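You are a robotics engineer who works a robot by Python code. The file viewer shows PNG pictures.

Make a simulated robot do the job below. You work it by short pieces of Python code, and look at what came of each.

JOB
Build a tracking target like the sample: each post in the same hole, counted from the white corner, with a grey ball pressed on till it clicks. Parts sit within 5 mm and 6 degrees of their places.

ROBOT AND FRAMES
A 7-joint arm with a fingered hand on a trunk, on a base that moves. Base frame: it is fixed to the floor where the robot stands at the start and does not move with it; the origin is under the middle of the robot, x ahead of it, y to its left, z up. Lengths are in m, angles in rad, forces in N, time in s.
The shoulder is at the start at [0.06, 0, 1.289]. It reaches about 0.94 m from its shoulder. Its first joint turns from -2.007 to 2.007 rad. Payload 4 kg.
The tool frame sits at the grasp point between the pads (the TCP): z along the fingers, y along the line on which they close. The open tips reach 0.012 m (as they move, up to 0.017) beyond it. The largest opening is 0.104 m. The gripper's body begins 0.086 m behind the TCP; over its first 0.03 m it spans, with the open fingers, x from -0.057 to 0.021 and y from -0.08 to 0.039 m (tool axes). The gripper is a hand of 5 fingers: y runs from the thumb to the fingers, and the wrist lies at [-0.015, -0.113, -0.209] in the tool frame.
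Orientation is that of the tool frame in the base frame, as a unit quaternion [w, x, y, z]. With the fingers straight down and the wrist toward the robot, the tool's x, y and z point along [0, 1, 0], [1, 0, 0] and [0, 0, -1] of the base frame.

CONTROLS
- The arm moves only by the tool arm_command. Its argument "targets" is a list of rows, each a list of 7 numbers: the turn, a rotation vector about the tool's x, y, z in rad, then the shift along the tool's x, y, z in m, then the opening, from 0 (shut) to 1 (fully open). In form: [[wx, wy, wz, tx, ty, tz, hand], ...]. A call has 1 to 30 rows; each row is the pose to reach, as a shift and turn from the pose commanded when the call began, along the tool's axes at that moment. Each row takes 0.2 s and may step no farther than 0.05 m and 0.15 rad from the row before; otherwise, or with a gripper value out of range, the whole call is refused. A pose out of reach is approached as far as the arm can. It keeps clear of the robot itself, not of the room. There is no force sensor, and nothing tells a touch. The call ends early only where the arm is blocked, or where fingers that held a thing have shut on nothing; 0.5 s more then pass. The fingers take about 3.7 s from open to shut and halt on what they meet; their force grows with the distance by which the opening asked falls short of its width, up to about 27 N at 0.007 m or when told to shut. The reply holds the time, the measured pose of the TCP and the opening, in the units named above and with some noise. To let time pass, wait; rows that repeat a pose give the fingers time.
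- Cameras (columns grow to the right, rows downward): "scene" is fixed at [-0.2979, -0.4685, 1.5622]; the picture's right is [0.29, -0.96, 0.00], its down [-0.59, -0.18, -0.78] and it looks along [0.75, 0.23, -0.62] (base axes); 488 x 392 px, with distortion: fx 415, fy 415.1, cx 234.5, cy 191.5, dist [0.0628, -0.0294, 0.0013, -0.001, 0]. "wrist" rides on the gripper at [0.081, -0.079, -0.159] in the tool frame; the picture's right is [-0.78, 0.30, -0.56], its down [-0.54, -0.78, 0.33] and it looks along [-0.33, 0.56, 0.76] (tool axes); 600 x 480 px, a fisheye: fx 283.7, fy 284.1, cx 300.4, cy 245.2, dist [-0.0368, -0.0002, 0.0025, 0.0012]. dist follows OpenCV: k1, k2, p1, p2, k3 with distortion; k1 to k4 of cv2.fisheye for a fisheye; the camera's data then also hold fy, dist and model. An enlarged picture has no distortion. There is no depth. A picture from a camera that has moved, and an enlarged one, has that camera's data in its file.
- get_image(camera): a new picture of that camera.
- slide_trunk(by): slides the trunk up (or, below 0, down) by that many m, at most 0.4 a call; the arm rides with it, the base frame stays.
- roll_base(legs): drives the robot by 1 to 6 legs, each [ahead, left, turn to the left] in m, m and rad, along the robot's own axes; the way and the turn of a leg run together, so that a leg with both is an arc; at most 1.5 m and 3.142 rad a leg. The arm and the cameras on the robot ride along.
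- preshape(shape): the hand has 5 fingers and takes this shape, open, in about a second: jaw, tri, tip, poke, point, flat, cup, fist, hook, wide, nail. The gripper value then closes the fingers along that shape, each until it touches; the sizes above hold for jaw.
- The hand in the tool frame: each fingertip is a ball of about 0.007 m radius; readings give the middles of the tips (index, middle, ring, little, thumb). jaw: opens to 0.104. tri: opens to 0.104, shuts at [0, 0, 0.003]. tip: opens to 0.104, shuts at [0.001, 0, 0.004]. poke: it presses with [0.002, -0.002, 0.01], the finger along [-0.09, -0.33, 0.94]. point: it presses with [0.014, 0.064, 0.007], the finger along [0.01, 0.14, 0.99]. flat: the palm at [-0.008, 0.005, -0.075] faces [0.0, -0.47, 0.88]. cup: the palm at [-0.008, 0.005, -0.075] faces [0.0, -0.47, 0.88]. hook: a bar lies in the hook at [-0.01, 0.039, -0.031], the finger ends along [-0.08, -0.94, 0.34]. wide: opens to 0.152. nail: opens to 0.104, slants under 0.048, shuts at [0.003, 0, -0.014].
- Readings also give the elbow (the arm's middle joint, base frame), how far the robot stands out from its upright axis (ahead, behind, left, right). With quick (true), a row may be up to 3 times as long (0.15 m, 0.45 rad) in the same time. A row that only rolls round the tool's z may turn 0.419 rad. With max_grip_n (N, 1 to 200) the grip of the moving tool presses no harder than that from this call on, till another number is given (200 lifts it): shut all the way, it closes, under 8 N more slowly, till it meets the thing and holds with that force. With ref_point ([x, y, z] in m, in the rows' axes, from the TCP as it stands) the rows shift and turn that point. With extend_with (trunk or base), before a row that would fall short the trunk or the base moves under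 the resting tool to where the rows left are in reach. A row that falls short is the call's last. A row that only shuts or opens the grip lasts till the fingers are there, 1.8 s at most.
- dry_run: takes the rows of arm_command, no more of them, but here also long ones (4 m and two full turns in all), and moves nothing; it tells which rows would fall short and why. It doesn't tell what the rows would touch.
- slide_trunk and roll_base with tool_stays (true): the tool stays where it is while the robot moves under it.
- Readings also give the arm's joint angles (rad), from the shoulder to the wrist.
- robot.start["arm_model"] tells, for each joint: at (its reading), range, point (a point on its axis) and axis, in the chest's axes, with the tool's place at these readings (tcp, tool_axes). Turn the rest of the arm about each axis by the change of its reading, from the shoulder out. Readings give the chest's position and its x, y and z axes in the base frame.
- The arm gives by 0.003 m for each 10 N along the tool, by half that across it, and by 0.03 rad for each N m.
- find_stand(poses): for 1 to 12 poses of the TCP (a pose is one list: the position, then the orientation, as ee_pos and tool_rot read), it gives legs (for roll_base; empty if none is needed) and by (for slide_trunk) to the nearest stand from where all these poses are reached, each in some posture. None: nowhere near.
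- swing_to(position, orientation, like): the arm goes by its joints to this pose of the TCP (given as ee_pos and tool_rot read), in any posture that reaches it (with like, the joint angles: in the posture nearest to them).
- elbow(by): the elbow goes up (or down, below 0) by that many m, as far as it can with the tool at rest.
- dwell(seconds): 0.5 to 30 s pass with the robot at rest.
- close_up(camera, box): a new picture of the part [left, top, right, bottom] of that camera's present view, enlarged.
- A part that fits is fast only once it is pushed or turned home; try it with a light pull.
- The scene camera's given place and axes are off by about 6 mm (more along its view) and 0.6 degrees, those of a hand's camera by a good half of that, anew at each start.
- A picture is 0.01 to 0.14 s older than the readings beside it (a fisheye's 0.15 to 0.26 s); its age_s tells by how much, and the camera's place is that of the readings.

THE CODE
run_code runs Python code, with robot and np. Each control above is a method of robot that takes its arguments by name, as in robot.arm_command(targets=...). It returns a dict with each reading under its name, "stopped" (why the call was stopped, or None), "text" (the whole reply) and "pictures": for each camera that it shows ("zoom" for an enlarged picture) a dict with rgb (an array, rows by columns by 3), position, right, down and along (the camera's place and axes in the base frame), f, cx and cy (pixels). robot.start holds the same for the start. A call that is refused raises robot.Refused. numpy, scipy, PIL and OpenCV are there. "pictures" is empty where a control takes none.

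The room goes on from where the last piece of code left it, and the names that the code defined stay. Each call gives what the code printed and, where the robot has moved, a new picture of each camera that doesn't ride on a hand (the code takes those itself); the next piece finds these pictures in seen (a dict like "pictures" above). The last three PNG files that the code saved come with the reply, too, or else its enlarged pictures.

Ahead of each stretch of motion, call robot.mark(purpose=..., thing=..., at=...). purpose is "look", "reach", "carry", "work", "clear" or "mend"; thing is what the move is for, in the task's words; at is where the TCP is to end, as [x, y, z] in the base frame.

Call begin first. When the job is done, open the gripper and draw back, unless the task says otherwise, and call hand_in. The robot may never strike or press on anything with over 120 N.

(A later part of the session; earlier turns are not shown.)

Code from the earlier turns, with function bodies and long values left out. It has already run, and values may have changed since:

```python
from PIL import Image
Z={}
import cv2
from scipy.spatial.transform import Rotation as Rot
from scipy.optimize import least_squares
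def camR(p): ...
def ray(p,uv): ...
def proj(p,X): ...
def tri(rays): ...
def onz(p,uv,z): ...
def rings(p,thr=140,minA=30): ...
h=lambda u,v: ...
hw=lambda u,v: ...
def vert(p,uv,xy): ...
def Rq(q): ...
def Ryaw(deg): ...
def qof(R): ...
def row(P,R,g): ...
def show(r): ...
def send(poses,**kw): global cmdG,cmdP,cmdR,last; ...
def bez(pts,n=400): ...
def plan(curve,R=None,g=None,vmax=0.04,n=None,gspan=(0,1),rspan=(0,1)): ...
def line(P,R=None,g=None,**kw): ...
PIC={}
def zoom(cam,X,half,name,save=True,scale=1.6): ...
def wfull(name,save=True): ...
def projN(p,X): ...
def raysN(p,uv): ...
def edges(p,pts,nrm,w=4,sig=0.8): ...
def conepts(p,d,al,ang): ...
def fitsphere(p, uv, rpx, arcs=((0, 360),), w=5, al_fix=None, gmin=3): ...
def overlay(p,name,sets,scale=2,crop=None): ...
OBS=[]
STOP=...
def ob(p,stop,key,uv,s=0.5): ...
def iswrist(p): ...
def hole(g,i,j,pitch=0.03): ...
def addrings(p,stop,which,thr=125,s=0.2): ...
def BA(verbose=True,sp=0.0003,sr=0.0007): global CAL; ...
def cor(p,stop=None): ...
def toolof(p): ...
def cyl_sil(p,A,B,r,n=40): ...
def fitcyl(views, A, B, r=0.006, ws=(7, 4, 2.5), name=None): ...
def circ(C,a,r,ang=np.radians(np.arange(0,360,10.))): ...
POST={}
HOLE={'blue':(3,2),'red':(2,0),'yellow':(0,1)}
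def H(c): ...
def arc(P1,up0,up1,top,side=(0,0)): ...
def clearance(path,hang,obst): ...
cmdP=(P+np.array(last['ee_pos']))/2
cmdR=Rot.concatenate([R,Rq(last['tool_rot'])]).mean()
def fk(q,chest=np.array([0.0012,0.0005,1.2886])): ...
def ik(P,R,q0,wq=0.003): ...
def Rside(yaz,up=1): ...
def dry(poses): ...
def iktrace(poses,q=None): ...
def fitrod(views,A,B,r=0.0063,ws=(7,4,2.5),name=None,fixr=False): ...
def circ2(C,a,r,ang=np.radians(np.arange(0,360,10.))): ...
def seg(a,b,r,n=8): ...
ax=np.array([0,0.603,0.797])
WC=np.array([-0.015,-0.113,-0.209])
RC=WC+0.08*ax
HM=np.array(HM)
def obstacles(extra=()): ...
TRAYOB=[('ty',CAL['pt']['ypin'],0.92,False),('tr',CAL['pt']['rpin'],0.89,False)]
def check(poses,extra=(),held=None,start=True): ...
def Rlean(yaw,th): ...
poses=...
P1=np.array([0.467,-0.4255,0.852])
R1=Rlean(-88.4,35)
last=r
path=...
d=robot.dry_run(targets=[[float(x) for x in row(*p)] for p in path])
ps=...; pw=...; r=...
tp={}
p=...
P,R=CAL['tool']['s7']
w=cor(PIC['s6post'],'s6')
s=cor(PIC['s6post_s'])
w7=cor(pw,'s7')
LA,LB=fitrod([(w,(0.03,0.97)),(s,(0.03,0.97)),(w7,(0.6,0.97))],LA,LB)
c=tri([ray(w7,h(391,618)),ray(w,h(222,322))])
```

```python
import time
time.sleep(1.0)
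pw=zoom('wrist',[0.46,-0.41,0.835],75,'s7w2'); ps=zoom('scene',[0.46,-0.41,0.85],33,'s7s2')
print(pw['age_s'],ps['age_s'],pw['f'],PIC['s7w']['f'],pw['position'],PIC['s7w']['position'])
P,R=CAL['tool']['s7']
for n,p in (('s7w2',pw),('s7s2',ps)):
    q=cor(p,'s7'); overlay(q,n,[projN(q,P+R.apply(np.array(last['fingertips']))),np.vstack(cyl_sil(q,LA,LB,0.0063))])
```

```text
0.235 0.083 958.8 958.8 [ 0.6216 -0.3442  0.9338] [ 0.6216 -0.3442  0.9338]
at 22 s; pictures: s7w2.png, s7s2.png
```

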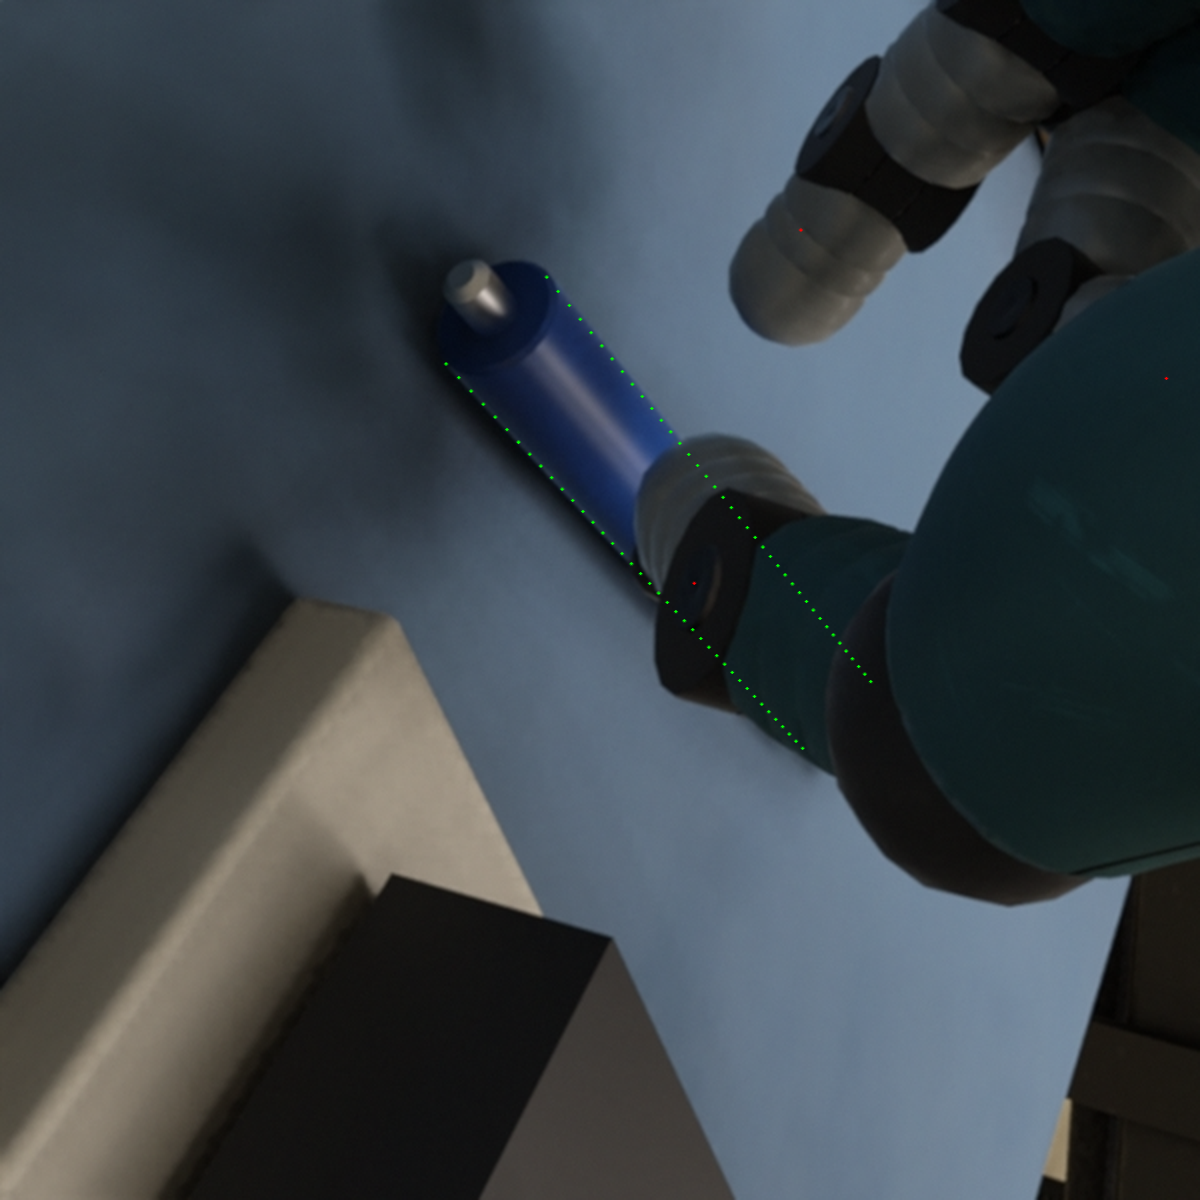

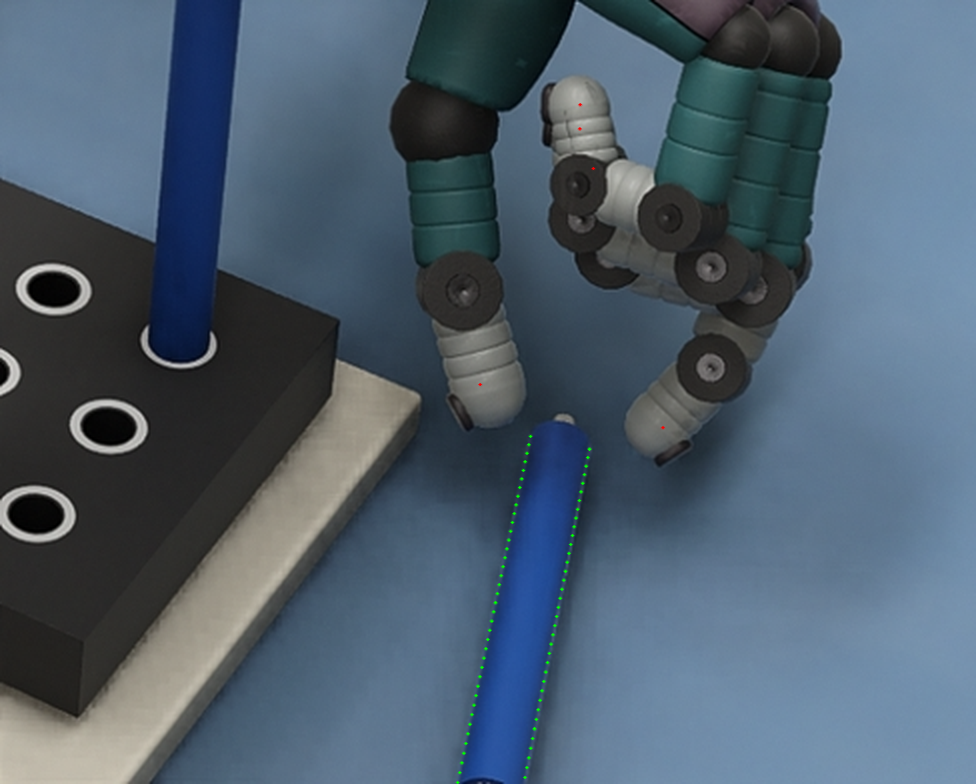

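```python
OBS[:]=[o for o in OBS if not(o[2][0]=='pt' and o[2][1].startswith('s7t'))]
BA(False,sp=0.0006,sr=0.0015); P,R=CAL['tool']['s7']; off=P-cmdP; print(off)
LA,LB=fitrod([(cor(PIC['s6post'],'s6'),(0.03,0.97)),(cor(PIC['s6post_s']),(0.03,0.97)),(cor(PIC['s7w'],'s7'),(0.6,0.97))],LA,LB)
u=(LB-LA)/np.linalg.norm(LB-LA); Mt=np.array([0.0003,0,0.0036])
R1=Rot.from_rotvec(-np.radians(4)*np.array([0.9996,0.0276,0]))*cmdR
print('tips',R1.apply([[0.0008,0.012,0.0044],[0,-0.012,0.0028]]))
G=LB-0.012*u; G[2]+=0.0008
P1=G-R1.apply(Mt)-off; print(P1)
path=line(P1,R1,n=5); check(path,TRAYOB)
robot.mark(purpose='mend',thing='blue post',at=P1.tolist())
r=send(path)
pw=zoom('wrist',[0.46,-0.41,0.835],75,'s8w'); ps=zoom('scene',[0.44,-0.42,0.84],33,'s8s')
P,R=toolof(pw); print(P,P-cmdP)
for n,p in (('s8w',pw),('s8s',ps)):
    q=cor(p); overlay(q,n,[projN(q,P+R.apply(np.array(last['fingertips']))),np.vstack(cyl_sil(q,LA,LB,0.0063)+[projN(q,CAL['pt']['sc']),projN(q,CAL['pt']['lp'])])])
```

```text
[-0.0007 -0.0017  0.0007]
A [ 0.3725 -0.4281  0.8274] B [ 0.4771 -0.4252  0.8269] r 0.00635 u [ 0.9996  0.0276 -0.0048] res 0.112
tips [[-0.0015 -0.0123 -0.0032]
 [-0.0019  0.0118 -0.0031]]
[ 0.4675 -0.4236  0.8301]
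  near: {'sblue': (0.028, 3, [0.0, -0.045, -0.05]), 'splate': (0.006, 2, [0.0, -0.034, -0.025]), 'table': (0.006, 4, [0.005, 0.035, -0.01])}
t 23.8 stopped None pos [0.4683, -0.4251, 0.8313] cmd [ 0.4675 -0.4236  0.8301] rot err(deg,base) [ 0.17 -0.14 -0.03] w 0.0272
  tips [[-0.0004, 0.0183, 0.0038], [-0.0089, -0.0038, -0.0468], [-0.0252, -0.0074, -0.0557], [-0.0363, -0.0078, -0.0614], [-0.0016, -0.0197, 0.0029]]
  joints [0.62, 1.665, 0.239, 0.726, 1.834, -1.232, -1.621] chest [0.0032, 0.0002, 1.2879]
[ 0.469  -0.4261  0.832 ] [ 0.0015 -0.0025  0.0019]
at 24 s; pictures: scene, s8w.png, s8s.png
```

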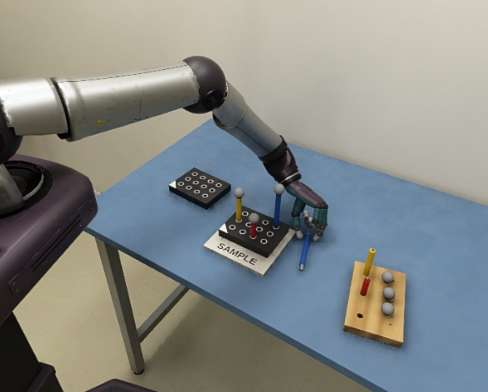

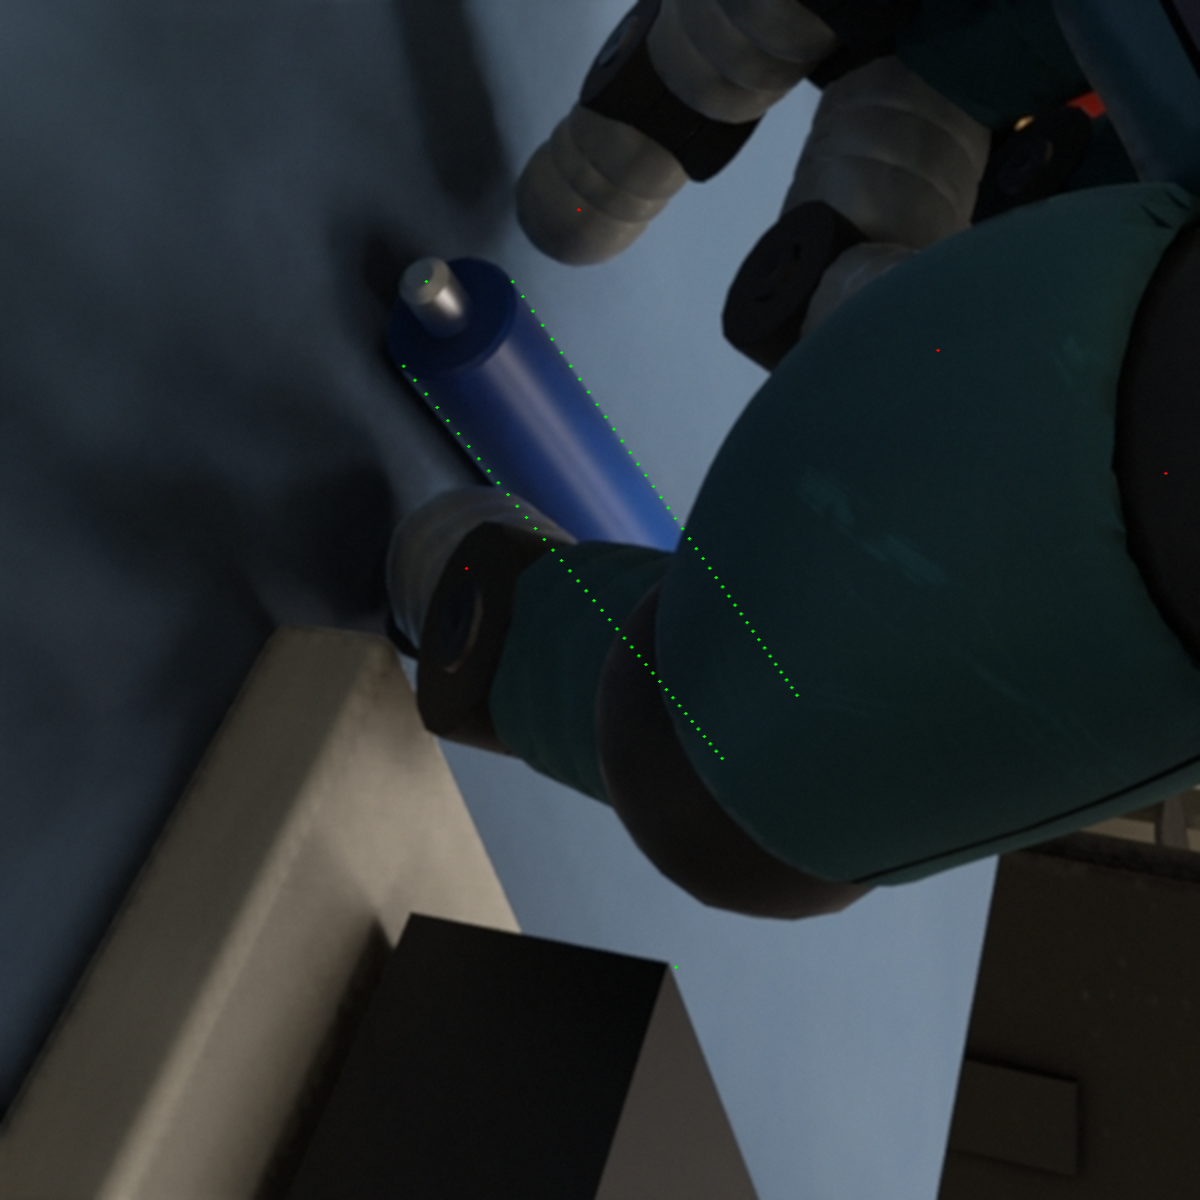

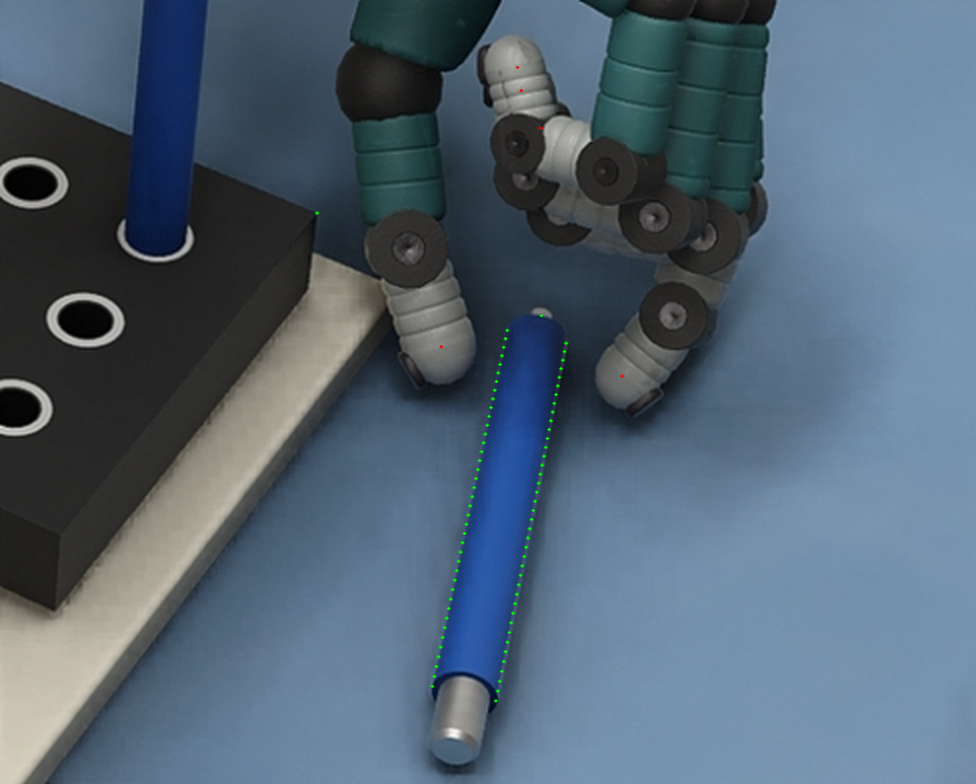

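```python
r=send([(cmdP,cmdR,0.0)],max_grip_n=5)
def look_ly(tag,X=None):
    pw=zoom('wrist',cmdP+[-0.005,0.01,0.003],65,tag+'w'); ps=zoom('scene',cmdP+[-0.03,0.003,0.005] if X is None else X,35,tag+'s')
    P,R=toolof(pw); print('tool',P,P-cmdP)
    for n,p in ((tag+'w',pw),(tag+'s',ps)):
        q=cor(p); overlay(q,n,[projN(q,P+R.apply(np.array(last['fingertips']))),np.vstack(cyl_sil(q,LA,LB,0.0063,12))])
    return pw,ps
pw,ps=look_ly('s9')
```

```text
t 25.7 stopped None pos [0.4677, -0.4258, 0.8306] cmd [ 0.4675 -0.4236  0.8301] rot err(deg,base) [-0.09 -0.11 -0.07] w 0.0086
  tips [[0.0015, 0.0094, 0.0039], [-0.0095, -0.0037, -0.0523], [-0.0257, -0.0065, -0.0599], [-0.0356, -0.007, -0.0661], [-0.0018, -0.0137, 0.0032]]
  joints [0.62, 1.667, 0.237, 0.728, 1.833, -1.232, -1.618] chest [0.0031, 0.0002, 1.2879]
tool [ 0.4687 -0.4271  0.8316] [ 0.0011 -0.0035  0.0015]
at 26 s; pictures: scene, s9w.png, s9s.png
```

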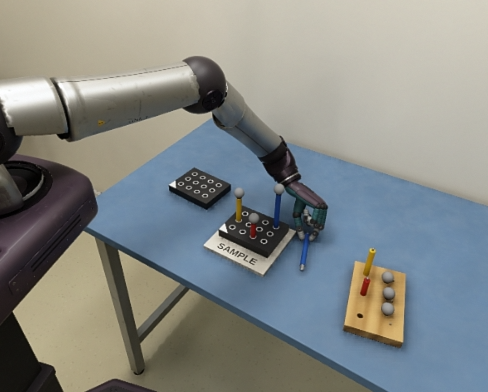

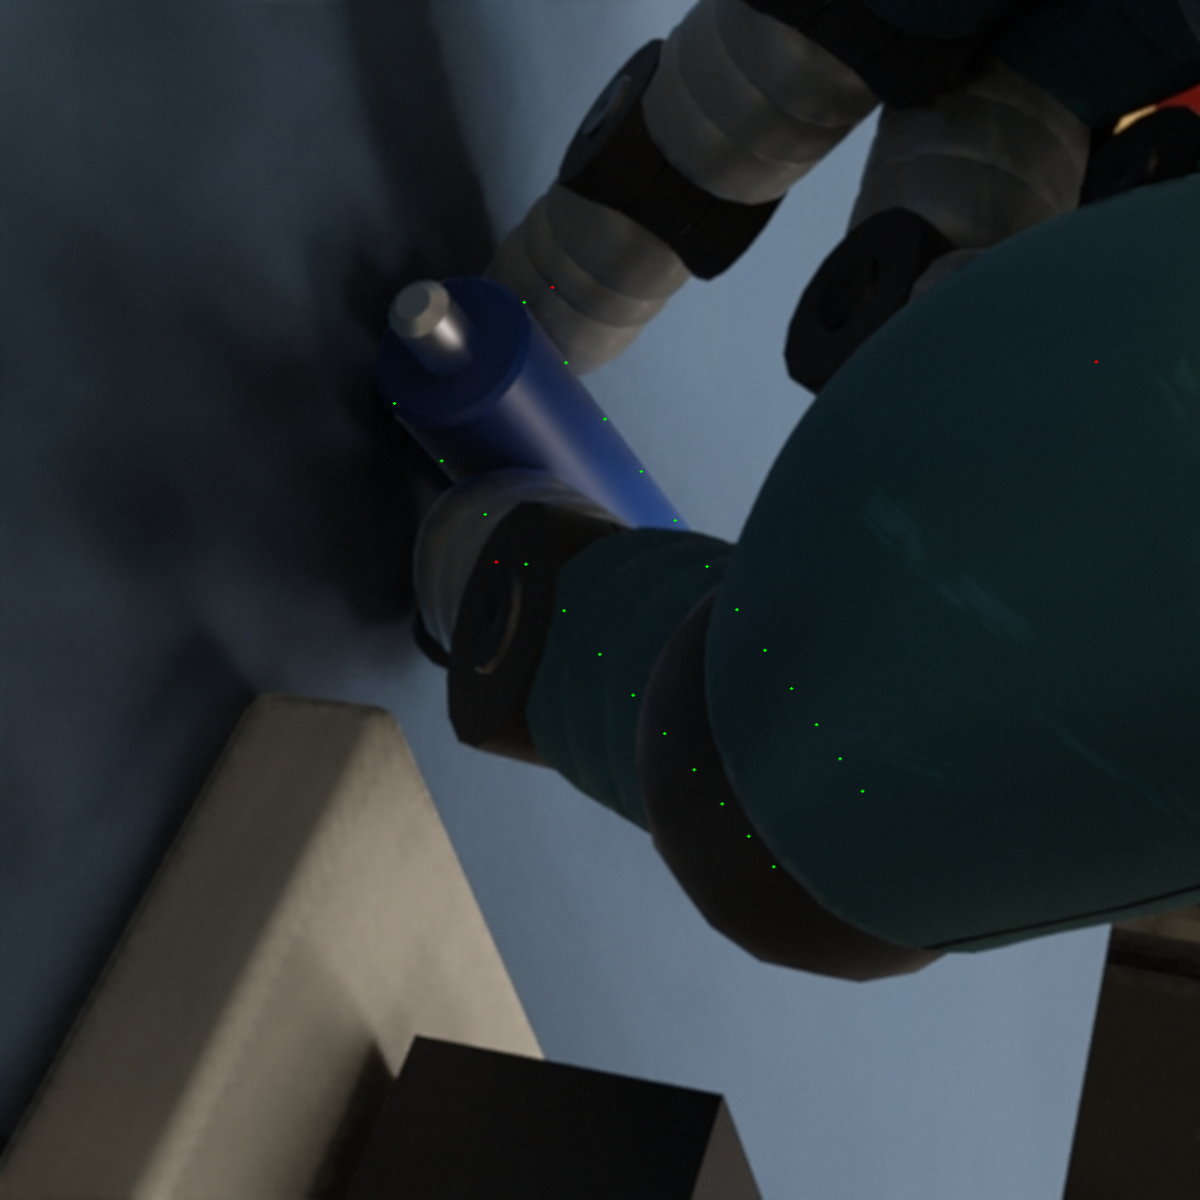

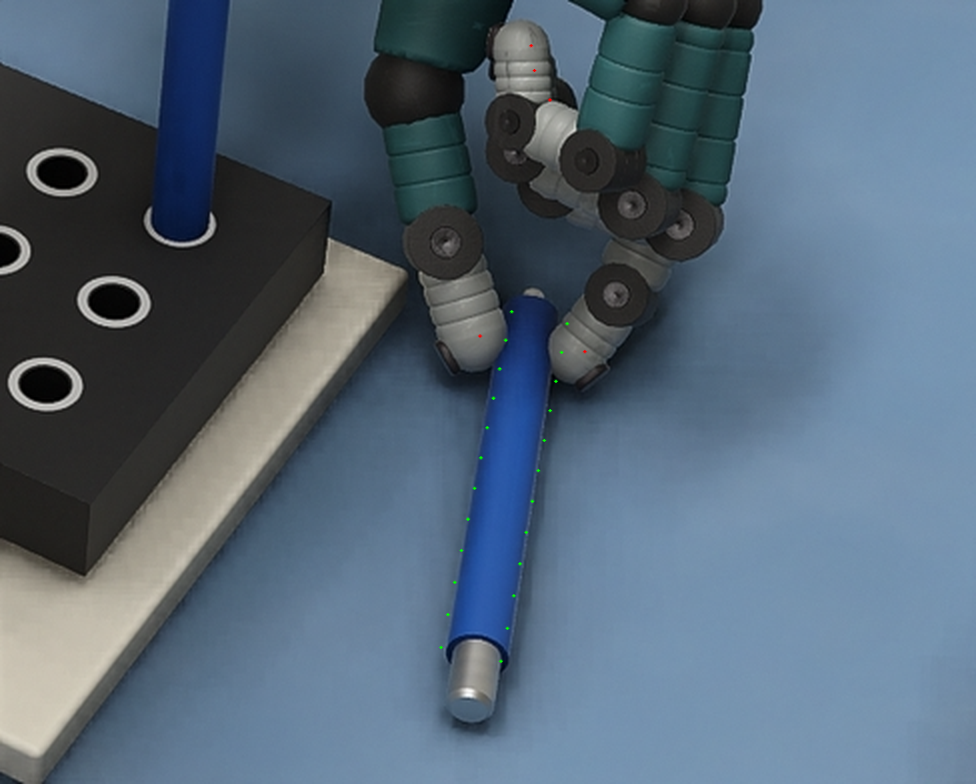

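```python
Rg0=cmdR; M0=cmdP+cmdR.apply(Mt); nrm=np.array([0.0276,-0.9996,0])
def raised(xy,phi):
    R=Rot.from_rotvec(np.radians(phi)*nrm)*Rg0
    M=np.array([xy[0],xy[1],M0[2]+0.107*np.sin(np.radians(phi))-0.006*(1-np.cos(np.radians(phi)))])
    return (M-R.apply(Mt),R,0.0)
print(Rot.from_rotvec(np.radians(30)*nrm).apply([1,0,0]))
n=11; t=np.arange(1,n+1)/n; u_=t*t*(3-2*t)
path=[raised(M0[:2]+x*np.array([0.09,-0.03]),24*x**0.7) for x in u_]
check(path,TRAYOB); d=robot.dry_run(targets=[[float(x) for x in row(*p)] for p in path]); print(d['text'][:100])
robot.mark(purpose='mend',thing='blue post',at=path[-1][0].tolist())
if d['text'].startswith('every row'):
    r=send(path); pw,ps=look_ly('s10',cmdP+[-0.04,0,-0.01])
```

```text
[ 0.8661 -0.0037  0.4998]
  near: {'sblue': (0.026, 1, [-0.049, -0.075, -0.138]), 'splate': (0.007, 0, [0.0, -0.036, -0.03]), 'table': (0.006, 0, [0.005, 0.035, -0.01])}
every row is in reach
fingertips at the last pose, as now bent (base frame): [[0.555, -0.464, 0.87],
t 28.3 stopped None pos [0.5557, -0.455, 0.8731] cmd [ 0.5561 -0.4536  0.8736] rot err(deg,base) [-0.14  0.07  0.05] w 0.008
  tips [[0.0015, 0.0094, 0.0039], [-0.0079, -0.0025, -0.0534], [-0.0252, -0.0059, -0.0606], [-0.0375, -0.007, -0.0666], [-0.0017, -0.0144, 0.0029]]
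  joints [0.674, 1.539, 0.283, 0.764, 1.838, -0.958, -1.454] chest [0.0027, -0.0013, 1.2887]
tool [ 0.5559 -0.4558  0.8736] [-0.0002 -0.0022  0.    ]
at 28 s; pictures: scene, s10w.png, s10s.png
```

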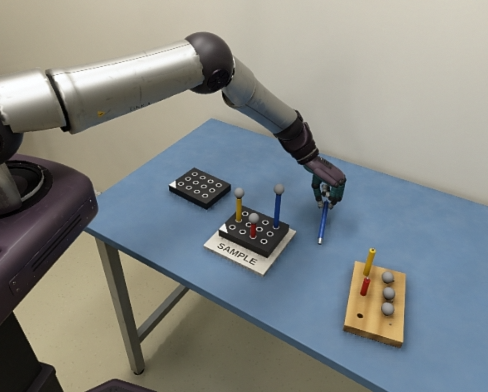

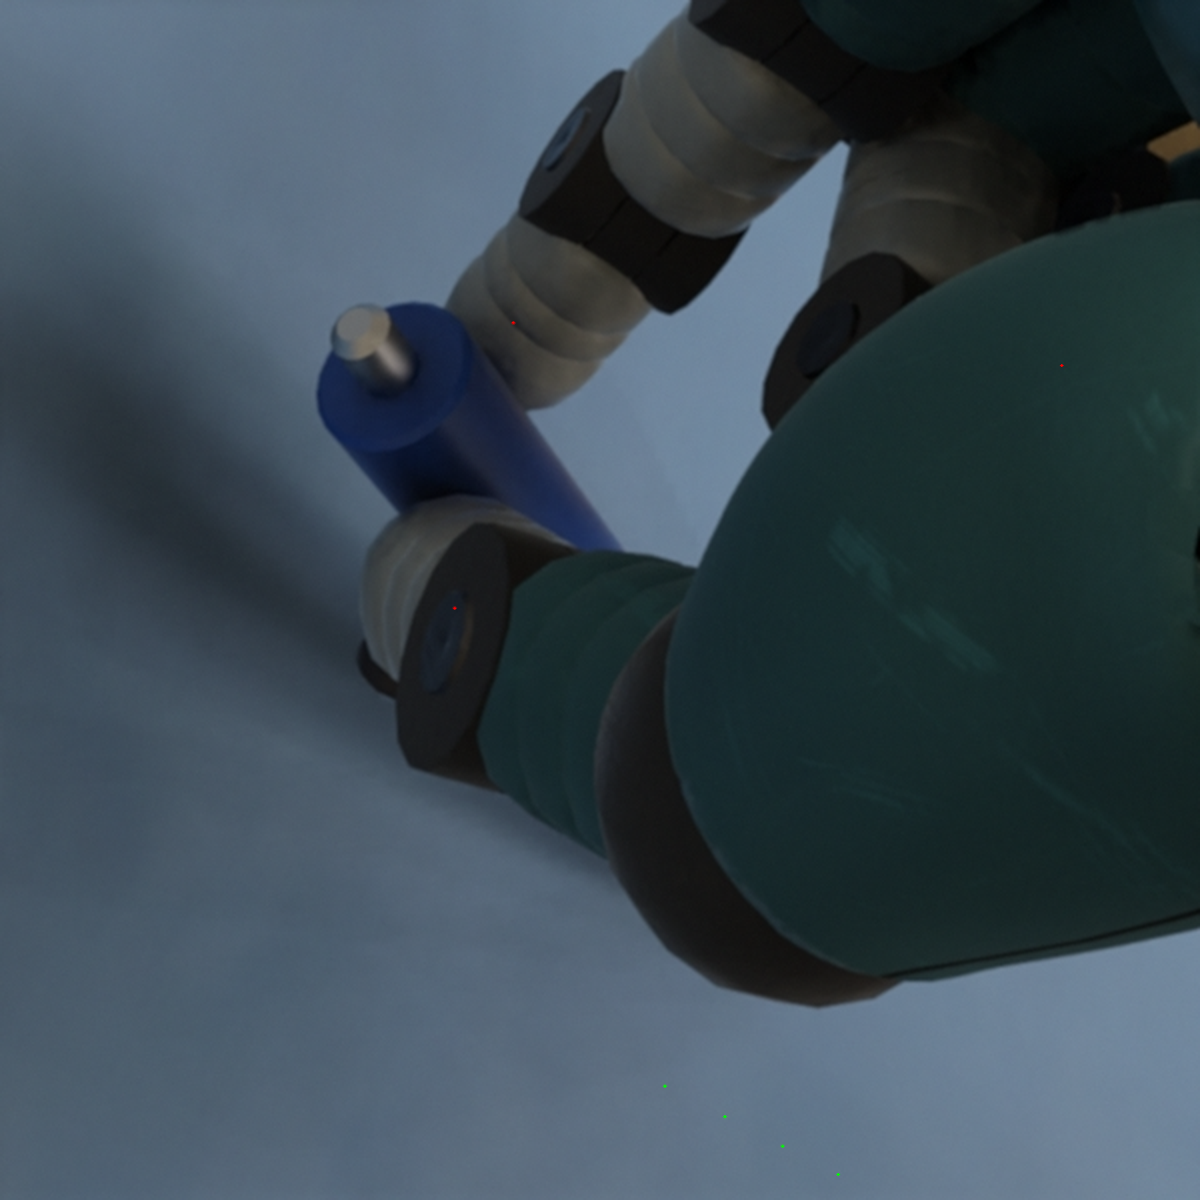

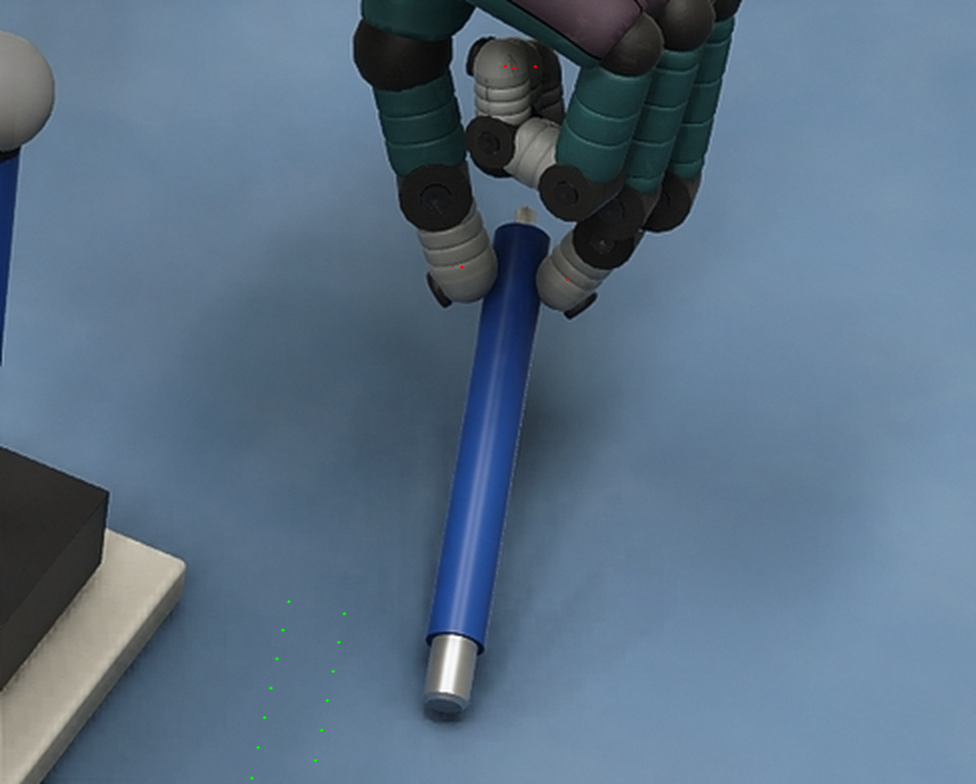

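```python
def nc(p,uv): return np.array([(uv[0]-p['cx'])/p['f'],(uv[1]-p['cy'])/p['f']])
def warp_to(p,q):
    s=q['f']/p['f']; M=np.array([[s,0,q['cx']-s*p['cx']],[0,s,q['cy']-s*p['cy']]])
    return cv2.warpAffine(p['rgb'],M,q['rgb'].shape[1::-1],flags=cv2.INTER_CUBIC)
def gam(a,g=0.6): return (255*(a/255.)**g).astype(np.uint8)
def compare(names,box,out='cmp',sc_=3):
    q=PIC[names[-1]]; ims=[]
    for n in names:
        a=gam(warp_to(PIC[n],q))[box[1]:box[3],box[0]:box[2]]; a=cv2.resize(a,None,fx=sc_,fy=sc_,interpolation=cv2.INTER_CUBIC)
        a[::60,::3]=255; a[::3,::60]=255; ims.append(a)
    Image.fromarray(np.hstack(ims)).save(out+'.png')
print((nc(PIC['s10w'],h(359,328))-nc(PIC['s9w'],h(413,308)))*175)
compare(['s9w','s10w'],[140,100,340,360])
```

```text
[-1.0022 -1.1788]
at 28 s; pictures: cmp.png
```

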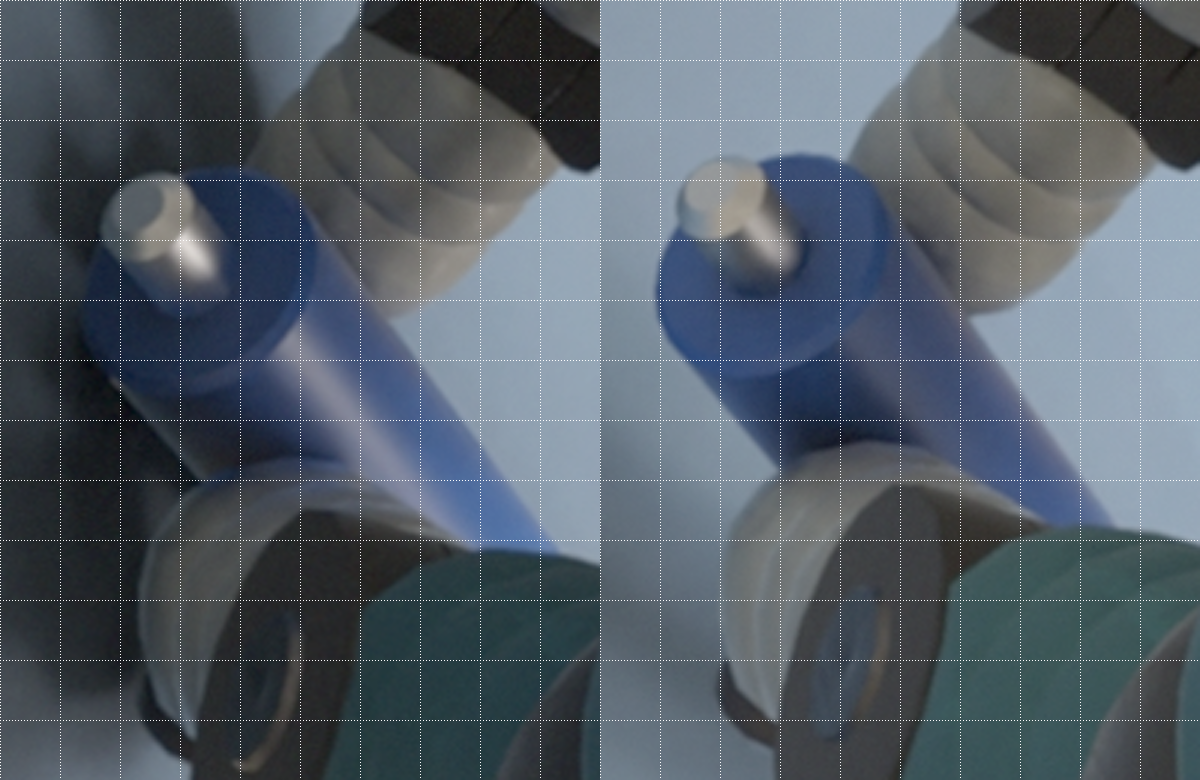

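```python
def raised2(xy,phi,dyaw,dz=0):
    P,R,_=raised(xy,phi); M=P+R.apply(Mt)+[0,0,dz]; R=Rot.from_rotvec([0,0,np.radians(dyaw)])*R
    return (M-R.apply(Mt),R,0.0)
M1=M0[:2]+[0.09,-0.03]
n=16; t=np.arange(1,n+1)/n; u_=t*t*(3-2*t)
path=[raised2(M1+x*np.array([0.045,0.03]),24+66*x,-42*x,0.012*x) for x in u_]
print(max(np.linalg.norm((a[1].inv()*b[1]).as_rotvec()) for a,b in zip(path,path[1:])))
rest=[raised2([0.605,-0.28],90,-42,0.05),raised2(H('blue'),90,-35,0.045),raised2(H('blue'),90,-35,0.01)]
check(path+rest,TRAYOB); d=robot.dry_run(targets=[[float(x) for x in row(*p)] for p in path+rest]); print(d['text'][:300]); iktrace(path[3::4]+rest)
```

```text
0.1273181700122796
  near: {'sblue': (0.036, 12, [-0.04, -0.003, -0.099])}
every row is in reach
fingertips at the last pose, as now bent (base frame): [[0.578, -0.158, 0.938], [0.544, -0.117, 0.963], [0.533, -0.105, 0.954], [0.524, -0.097, 0.948], [0.591, -0.139, 0.937]]
    [ 0.563 -0.449  0.892] [ 0.69  1.45  0.27  0.9   1.83 -0.88 -1.2 ] 0.0 elbow [ 0.33 -0.22  1.33] wrist [ 0.57 -0.32  1.09]
    [ 0.577 -0.438  0.923] [ 0.63  1.32  0.16  1.14  1.67 -0.73 -0.48] 0.0 elbow [ 0.33 -0.2   1.38] wrist [ 0.54 -0.29  1.11]
    [ 0.592 -0.427  0.94 ] [ 0.49  1.34  0.04  1.21  1.47 -0.81  0.28] 0.0 elbow [ 0.36 -0.16  1.37] wrist [ 0.54 -0.24  1.08]
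    [ 0.598 -0.422  0.942] [ 0.42  1.41  0.01  1.16  1.45 -0.94  0.52] 0.0 elbow [ 0.37 -0.14  1.34] wrist [ 0.55 -0.21  1.05]
    [ 0.603 -0.278  0.98 ] [ 0.22  1.27  0.11  1.39  1.56 -1.14  0.61] 0.0 elbow [ 0.39 -0.07  1.39] wrist [ 0.55 -0.07  1.09]
    [ 0.582 -0.148  0.975] [ 0.03  1.23  0.19  1.56  1.56 -1.24  0.78] 0.0 elbow [ 0.39 -0.01  1.41] wrist [0.51 0.05 1.08]
    [ 0.582 -0.148  0.94 ] [ 0.02  1.32  0.17  1.5   1.54 -1.24  0.81] 0.0 elbow [ 0.4  -0.01  1.37] wrist [0.51 0.05 1.05]
at 28 s; pictures: scene
```

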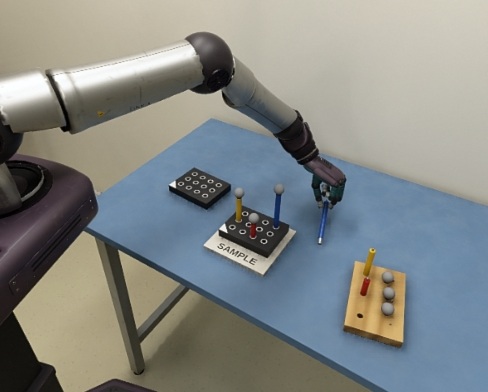

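```python
path=[raised2(M1+x*np.array([0.045,0.03]),24+66*x,-42*x,0.010*x**4) for x in u_]
robot.mark(purpose='mend',thing='blue post',at=path[-1][0].tolist())
r=send(path); pw,ps=look_ly('s11',cmdP+[0,0,-0.045])
compare(['s10w','s11w'],[max(0,int(projN(cor(pw),cmdP)[0,0])-130),max(0,int(projN(cor(pw),cmdP)[0,1])-130),int(projN(cor(pw),cmdP)[0,0])+70,int(projN(cor(pw),cmdP)[0,1])+130])
```

```text
t 32.1 stopped None pos [0.5988, -0.4217, 0.94] cmd [ 0.5985 -0.4216  0.9398] rot err(deg,base) [-0.12 -0.03  0.1 ] w 0.008
  tips [[0.0015, 0.0094, 0.0039], [-0.0079, -0.0025, -0.0534], [-0.0252, -0.0059, -0.0606], [-0.0375, -0.007, -0.0666], [-0.0017, -0.0144, 0.0029]]
  joints [0.401, 1.407, -0.023, 1.175, 1.466, -0.913, 0.543] chest [0.0028, -0.0011, 1.2883]
tool [ 0.5983 -0.4216  0.9412] [-0.0002  0.      0.0014]
at 32 s; pictures: scene, s11w.png, s11s.png, cmp.png
```

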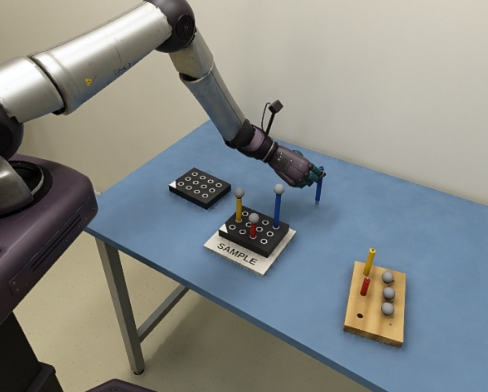

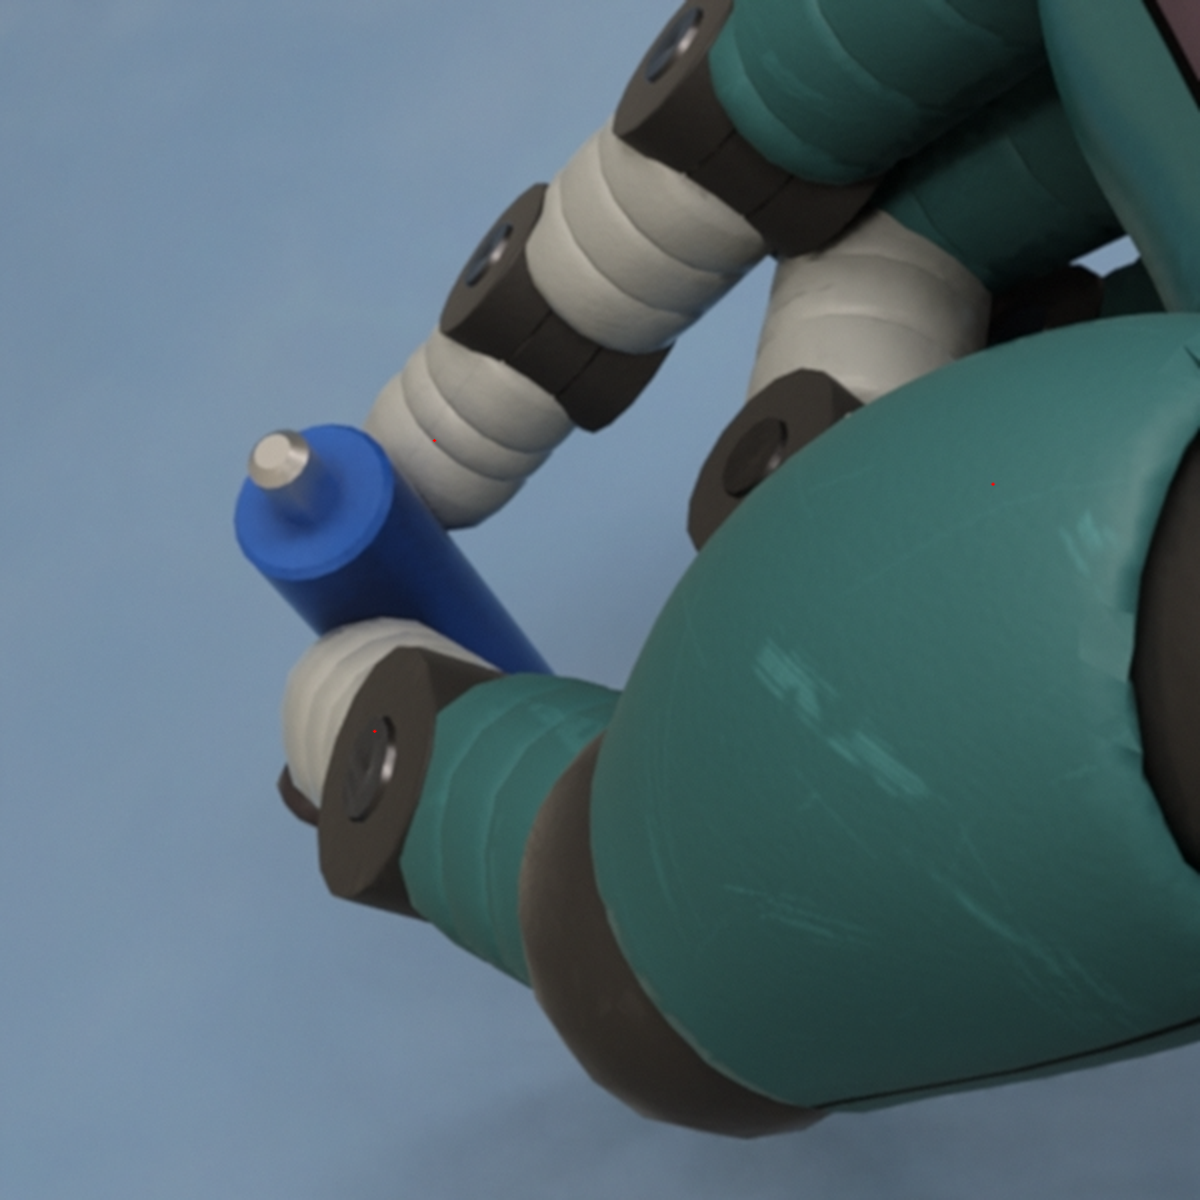

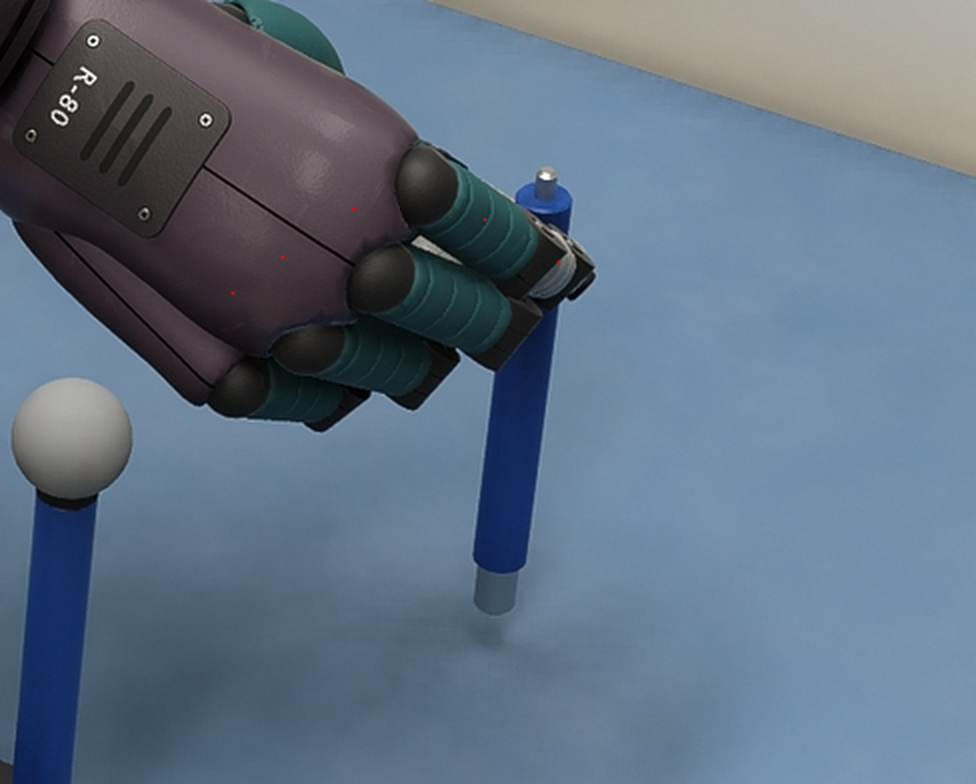

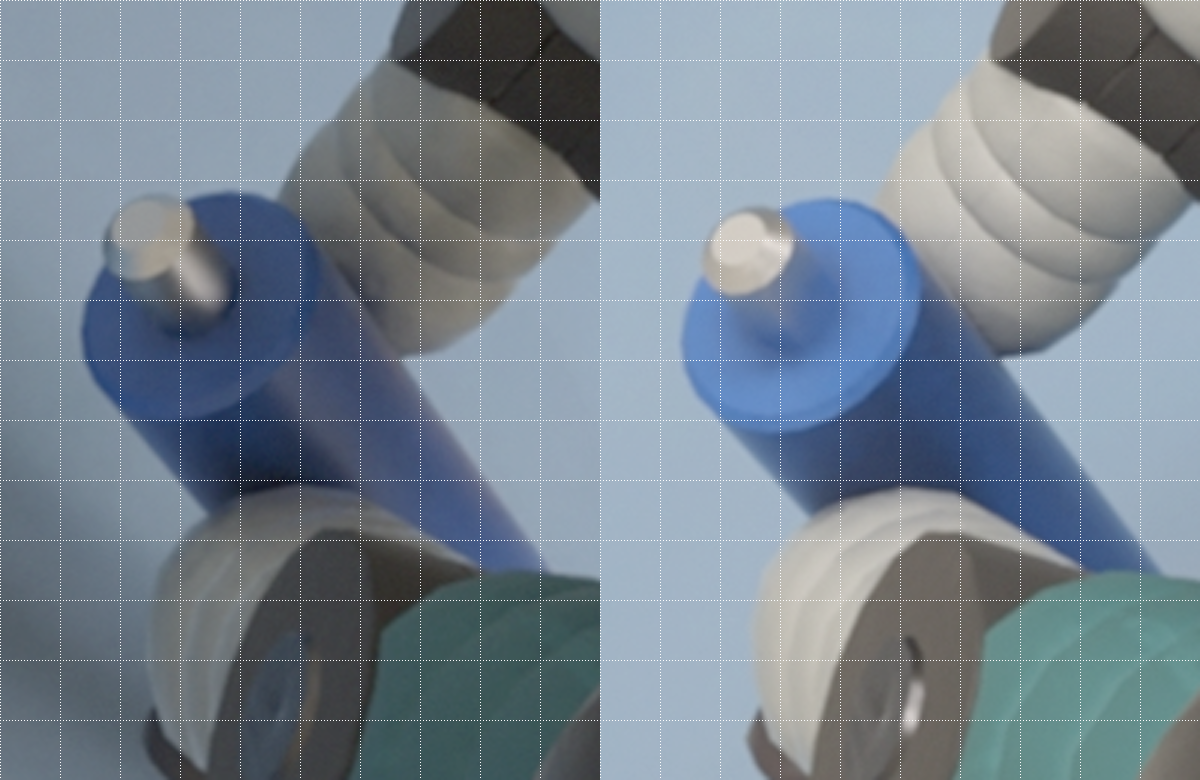

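```python
RP=0.00631
def sil_pts(p,C,a,r,side):
    v=p['position']-C[0]; v=v-a*(v@a); D=np.linalg.norm(v); v/=D; s=np.cross(a,v); k=r/D
    n=k*v+side*np.sqrt(1-k*k)*s; return C+r*n,n
def rim_pts(p,C,a,r,a0,a1):
    v=p['position']-C; v=v-a*(v@a); v/=np.linalg.norm(v); s=np.cross(a,v); an=np.radians(np.linspace(a0,a1,20))[:,None]
    return C+r*(np.cos(an)*v+np.sin(an)*s)
def fitpost(B,u,feats,pts=(),ws=(7,4,2.5),name=None,L=0.105,prior=None):
    # B: middle of the top face; feats: (pic,'side',+1 right/-1 left,d0,d1 below the top,r) or (pic,'rim',d,r,a0,a1); pts: (pic,uv,d)
    x=np.r_[B,np.array(u[:2])/u[2]]; U=lambda x:np.r_[x[3:5],1]/np.linalg.norm(np.r_[x[3:5],1])
    def curve(x,f):
        p=f[0]; a=U(x)
        if f[1]=='side': X=sil_pts(p,x[:3]-np.linspace(f[3],f[4],25)[:,None]*a,a,f[5] if len(f)>5 else RP,f[2])[0]
        else: X=rim_pts(p,x[:3]-f[2]*a,a,f[3],f[4],f[5])
        return projN(p,X)
    mmpx=lambda p:1000*((x[:3]-p['position'])@p['along'])/p['f']
    for w in ws:
        data=[]
        for f in feats:
            c=curve(x,f); t=np.gradient(c,axis=0); n=np.c_[-t[:,1],t[:,0]]; n/=np.linalg.norm(n,axis=1)[:,None]; k=mmpx(f[0])
            E,g=edges(f[0],c,n,max(2.5,w*0.4/k)); Hh,W=f[0]['rgb'].shape[:2]; ok=(g>2)&(E[:,0]>2)&(E[:,0]<W-3)&(E[:,1]>2)&(E[:,1]<Hh-3)
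            data.append((f,E,n,ok,k))
        def res(x):
            o=[(((curve(x,f)-E)*n).sum(1)*k)[ok] for f,E,n,ok,k in data]
            o+=[3*(projN(p,x[:3]-d*U(x))[0]-uv)*mmpx(p) for p,uv,d in pts]
            if prior is not None: o.append([(x[2]-prior)*300])
            return np.concatenate(o)
        s=least_squares(res,x,loss='soft_l1' if w==ws[0] else 'cauchy',f_scale=0.2,x_scale=[.001]*3+[.01]*2); x=s.x
    B,u=x[:3],U(x); sd=np.sqrt(np.diag(np.linalg.pinv(s.jac.T@s.jac)))*0.25
    print('top',B,'tilt deg',np.degrees(u[:2]).round(2),'shoulder',B-L*u,'foot',B-(L+0.014)*u,'res',np.median(np.abs(s.fun)).round(3),'sd mm/deg',(sd[:3]*1000).round(2),np.degrees(sd[3:]).round(2))
    if name:
        ps=[]
        for f in feats:
            if not any(f[0] is q for q in ps): ps.append(f[0])
        for i,p in enumerate(ps):
            overlay(p,f'{name}{i}',[np.vstack([E[ok] for f,E,n,ok,k in data if f[0] is p]),np.vstack(cyl_sil(p,B-L*u,B,RP,15)+[projN(p,circ(B-d*u,u,r)) for d,r in ((0,RP),(L,RP),(L+0.013,0.005),(-0.007,0.0012))])])
    return B,u
w=cor(PIC['s11w']); s=cor(PIC['s11s']); P,R=toolof(PIC['s11w'])
X,e=tri([ray(w,h(272,455)),ray(s,h(547,172))]); print(X,e)
B,u=fitpost(X-[0,0,0.007],[0,0,1],[(s,'side',1,0.045,0.1),(s,'side',-1,0.055,0.1),(s,'rim',0.105,RP,-70,70),(w,'side',1,0.022,0.05),(w,'side',-1,0.001,0.012),(w,'rim',0.0004,RP,200,265),(w,'rim',0.0004,RP,100,150)],[(w,h(272,455),-0.007),(s,h(547,172),-0.007)],ws=(12,7,4,2.5),name='fp')
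print('in tool',R.inv().apply(B-P),R.inv().apply(u))
# the same fit on the post as it stood in the tray, as a check of the lengths
w_=cor(PIC['s3w2'],'s3'); s_=cor(Z['trayB'])
fitpost(POST['bpin'][1],[0,0,1],[(s_,'side',1,0.005,0.1),(s_,'side',-1,0.005,0.1),(s_,'rim',0.105,RP,-70,70),(w_,'side',1,0.02,0.1),(w_,'side',-1,0.05,0.1),(w_,'rim',0.105,RP,-70,70)],[(w_,h(947,431),-0.007),(s_,h(407,60),-0.007)])
```

```text
[ 0.6048 -0.4248  0.9571] [np.float64(0.000129646859122779), np.float64(0.00012964685912257844)]
top [ 0.6044 -0.4247  0.9508] tilt deg [1.46 2.06] shoulder [ 0.6018 -0.4284  0.8459] foot [ 0.6014 -0.4289  0.8319] res 0.097 sd mm/deg [0.05 0.18 0.19] [0.15 0.13]
in tool [ 0.0116 -0.0021 -0.0001] [ 0.8161 -0.0449 -0.5762]
top [ 0.2622 -0.5636  0.947 ] tilt deg [-0.04  0.07] shoulder [ 0.2622 -0.5637  0.842 ] foot [ 0.2623 -0.5637  0.828 ] res 0.062 sd mm/deg [0.09 0.06 0.12] [0.08 0.05]
at 32 s; pictures: fp0.png, fp1.png
```

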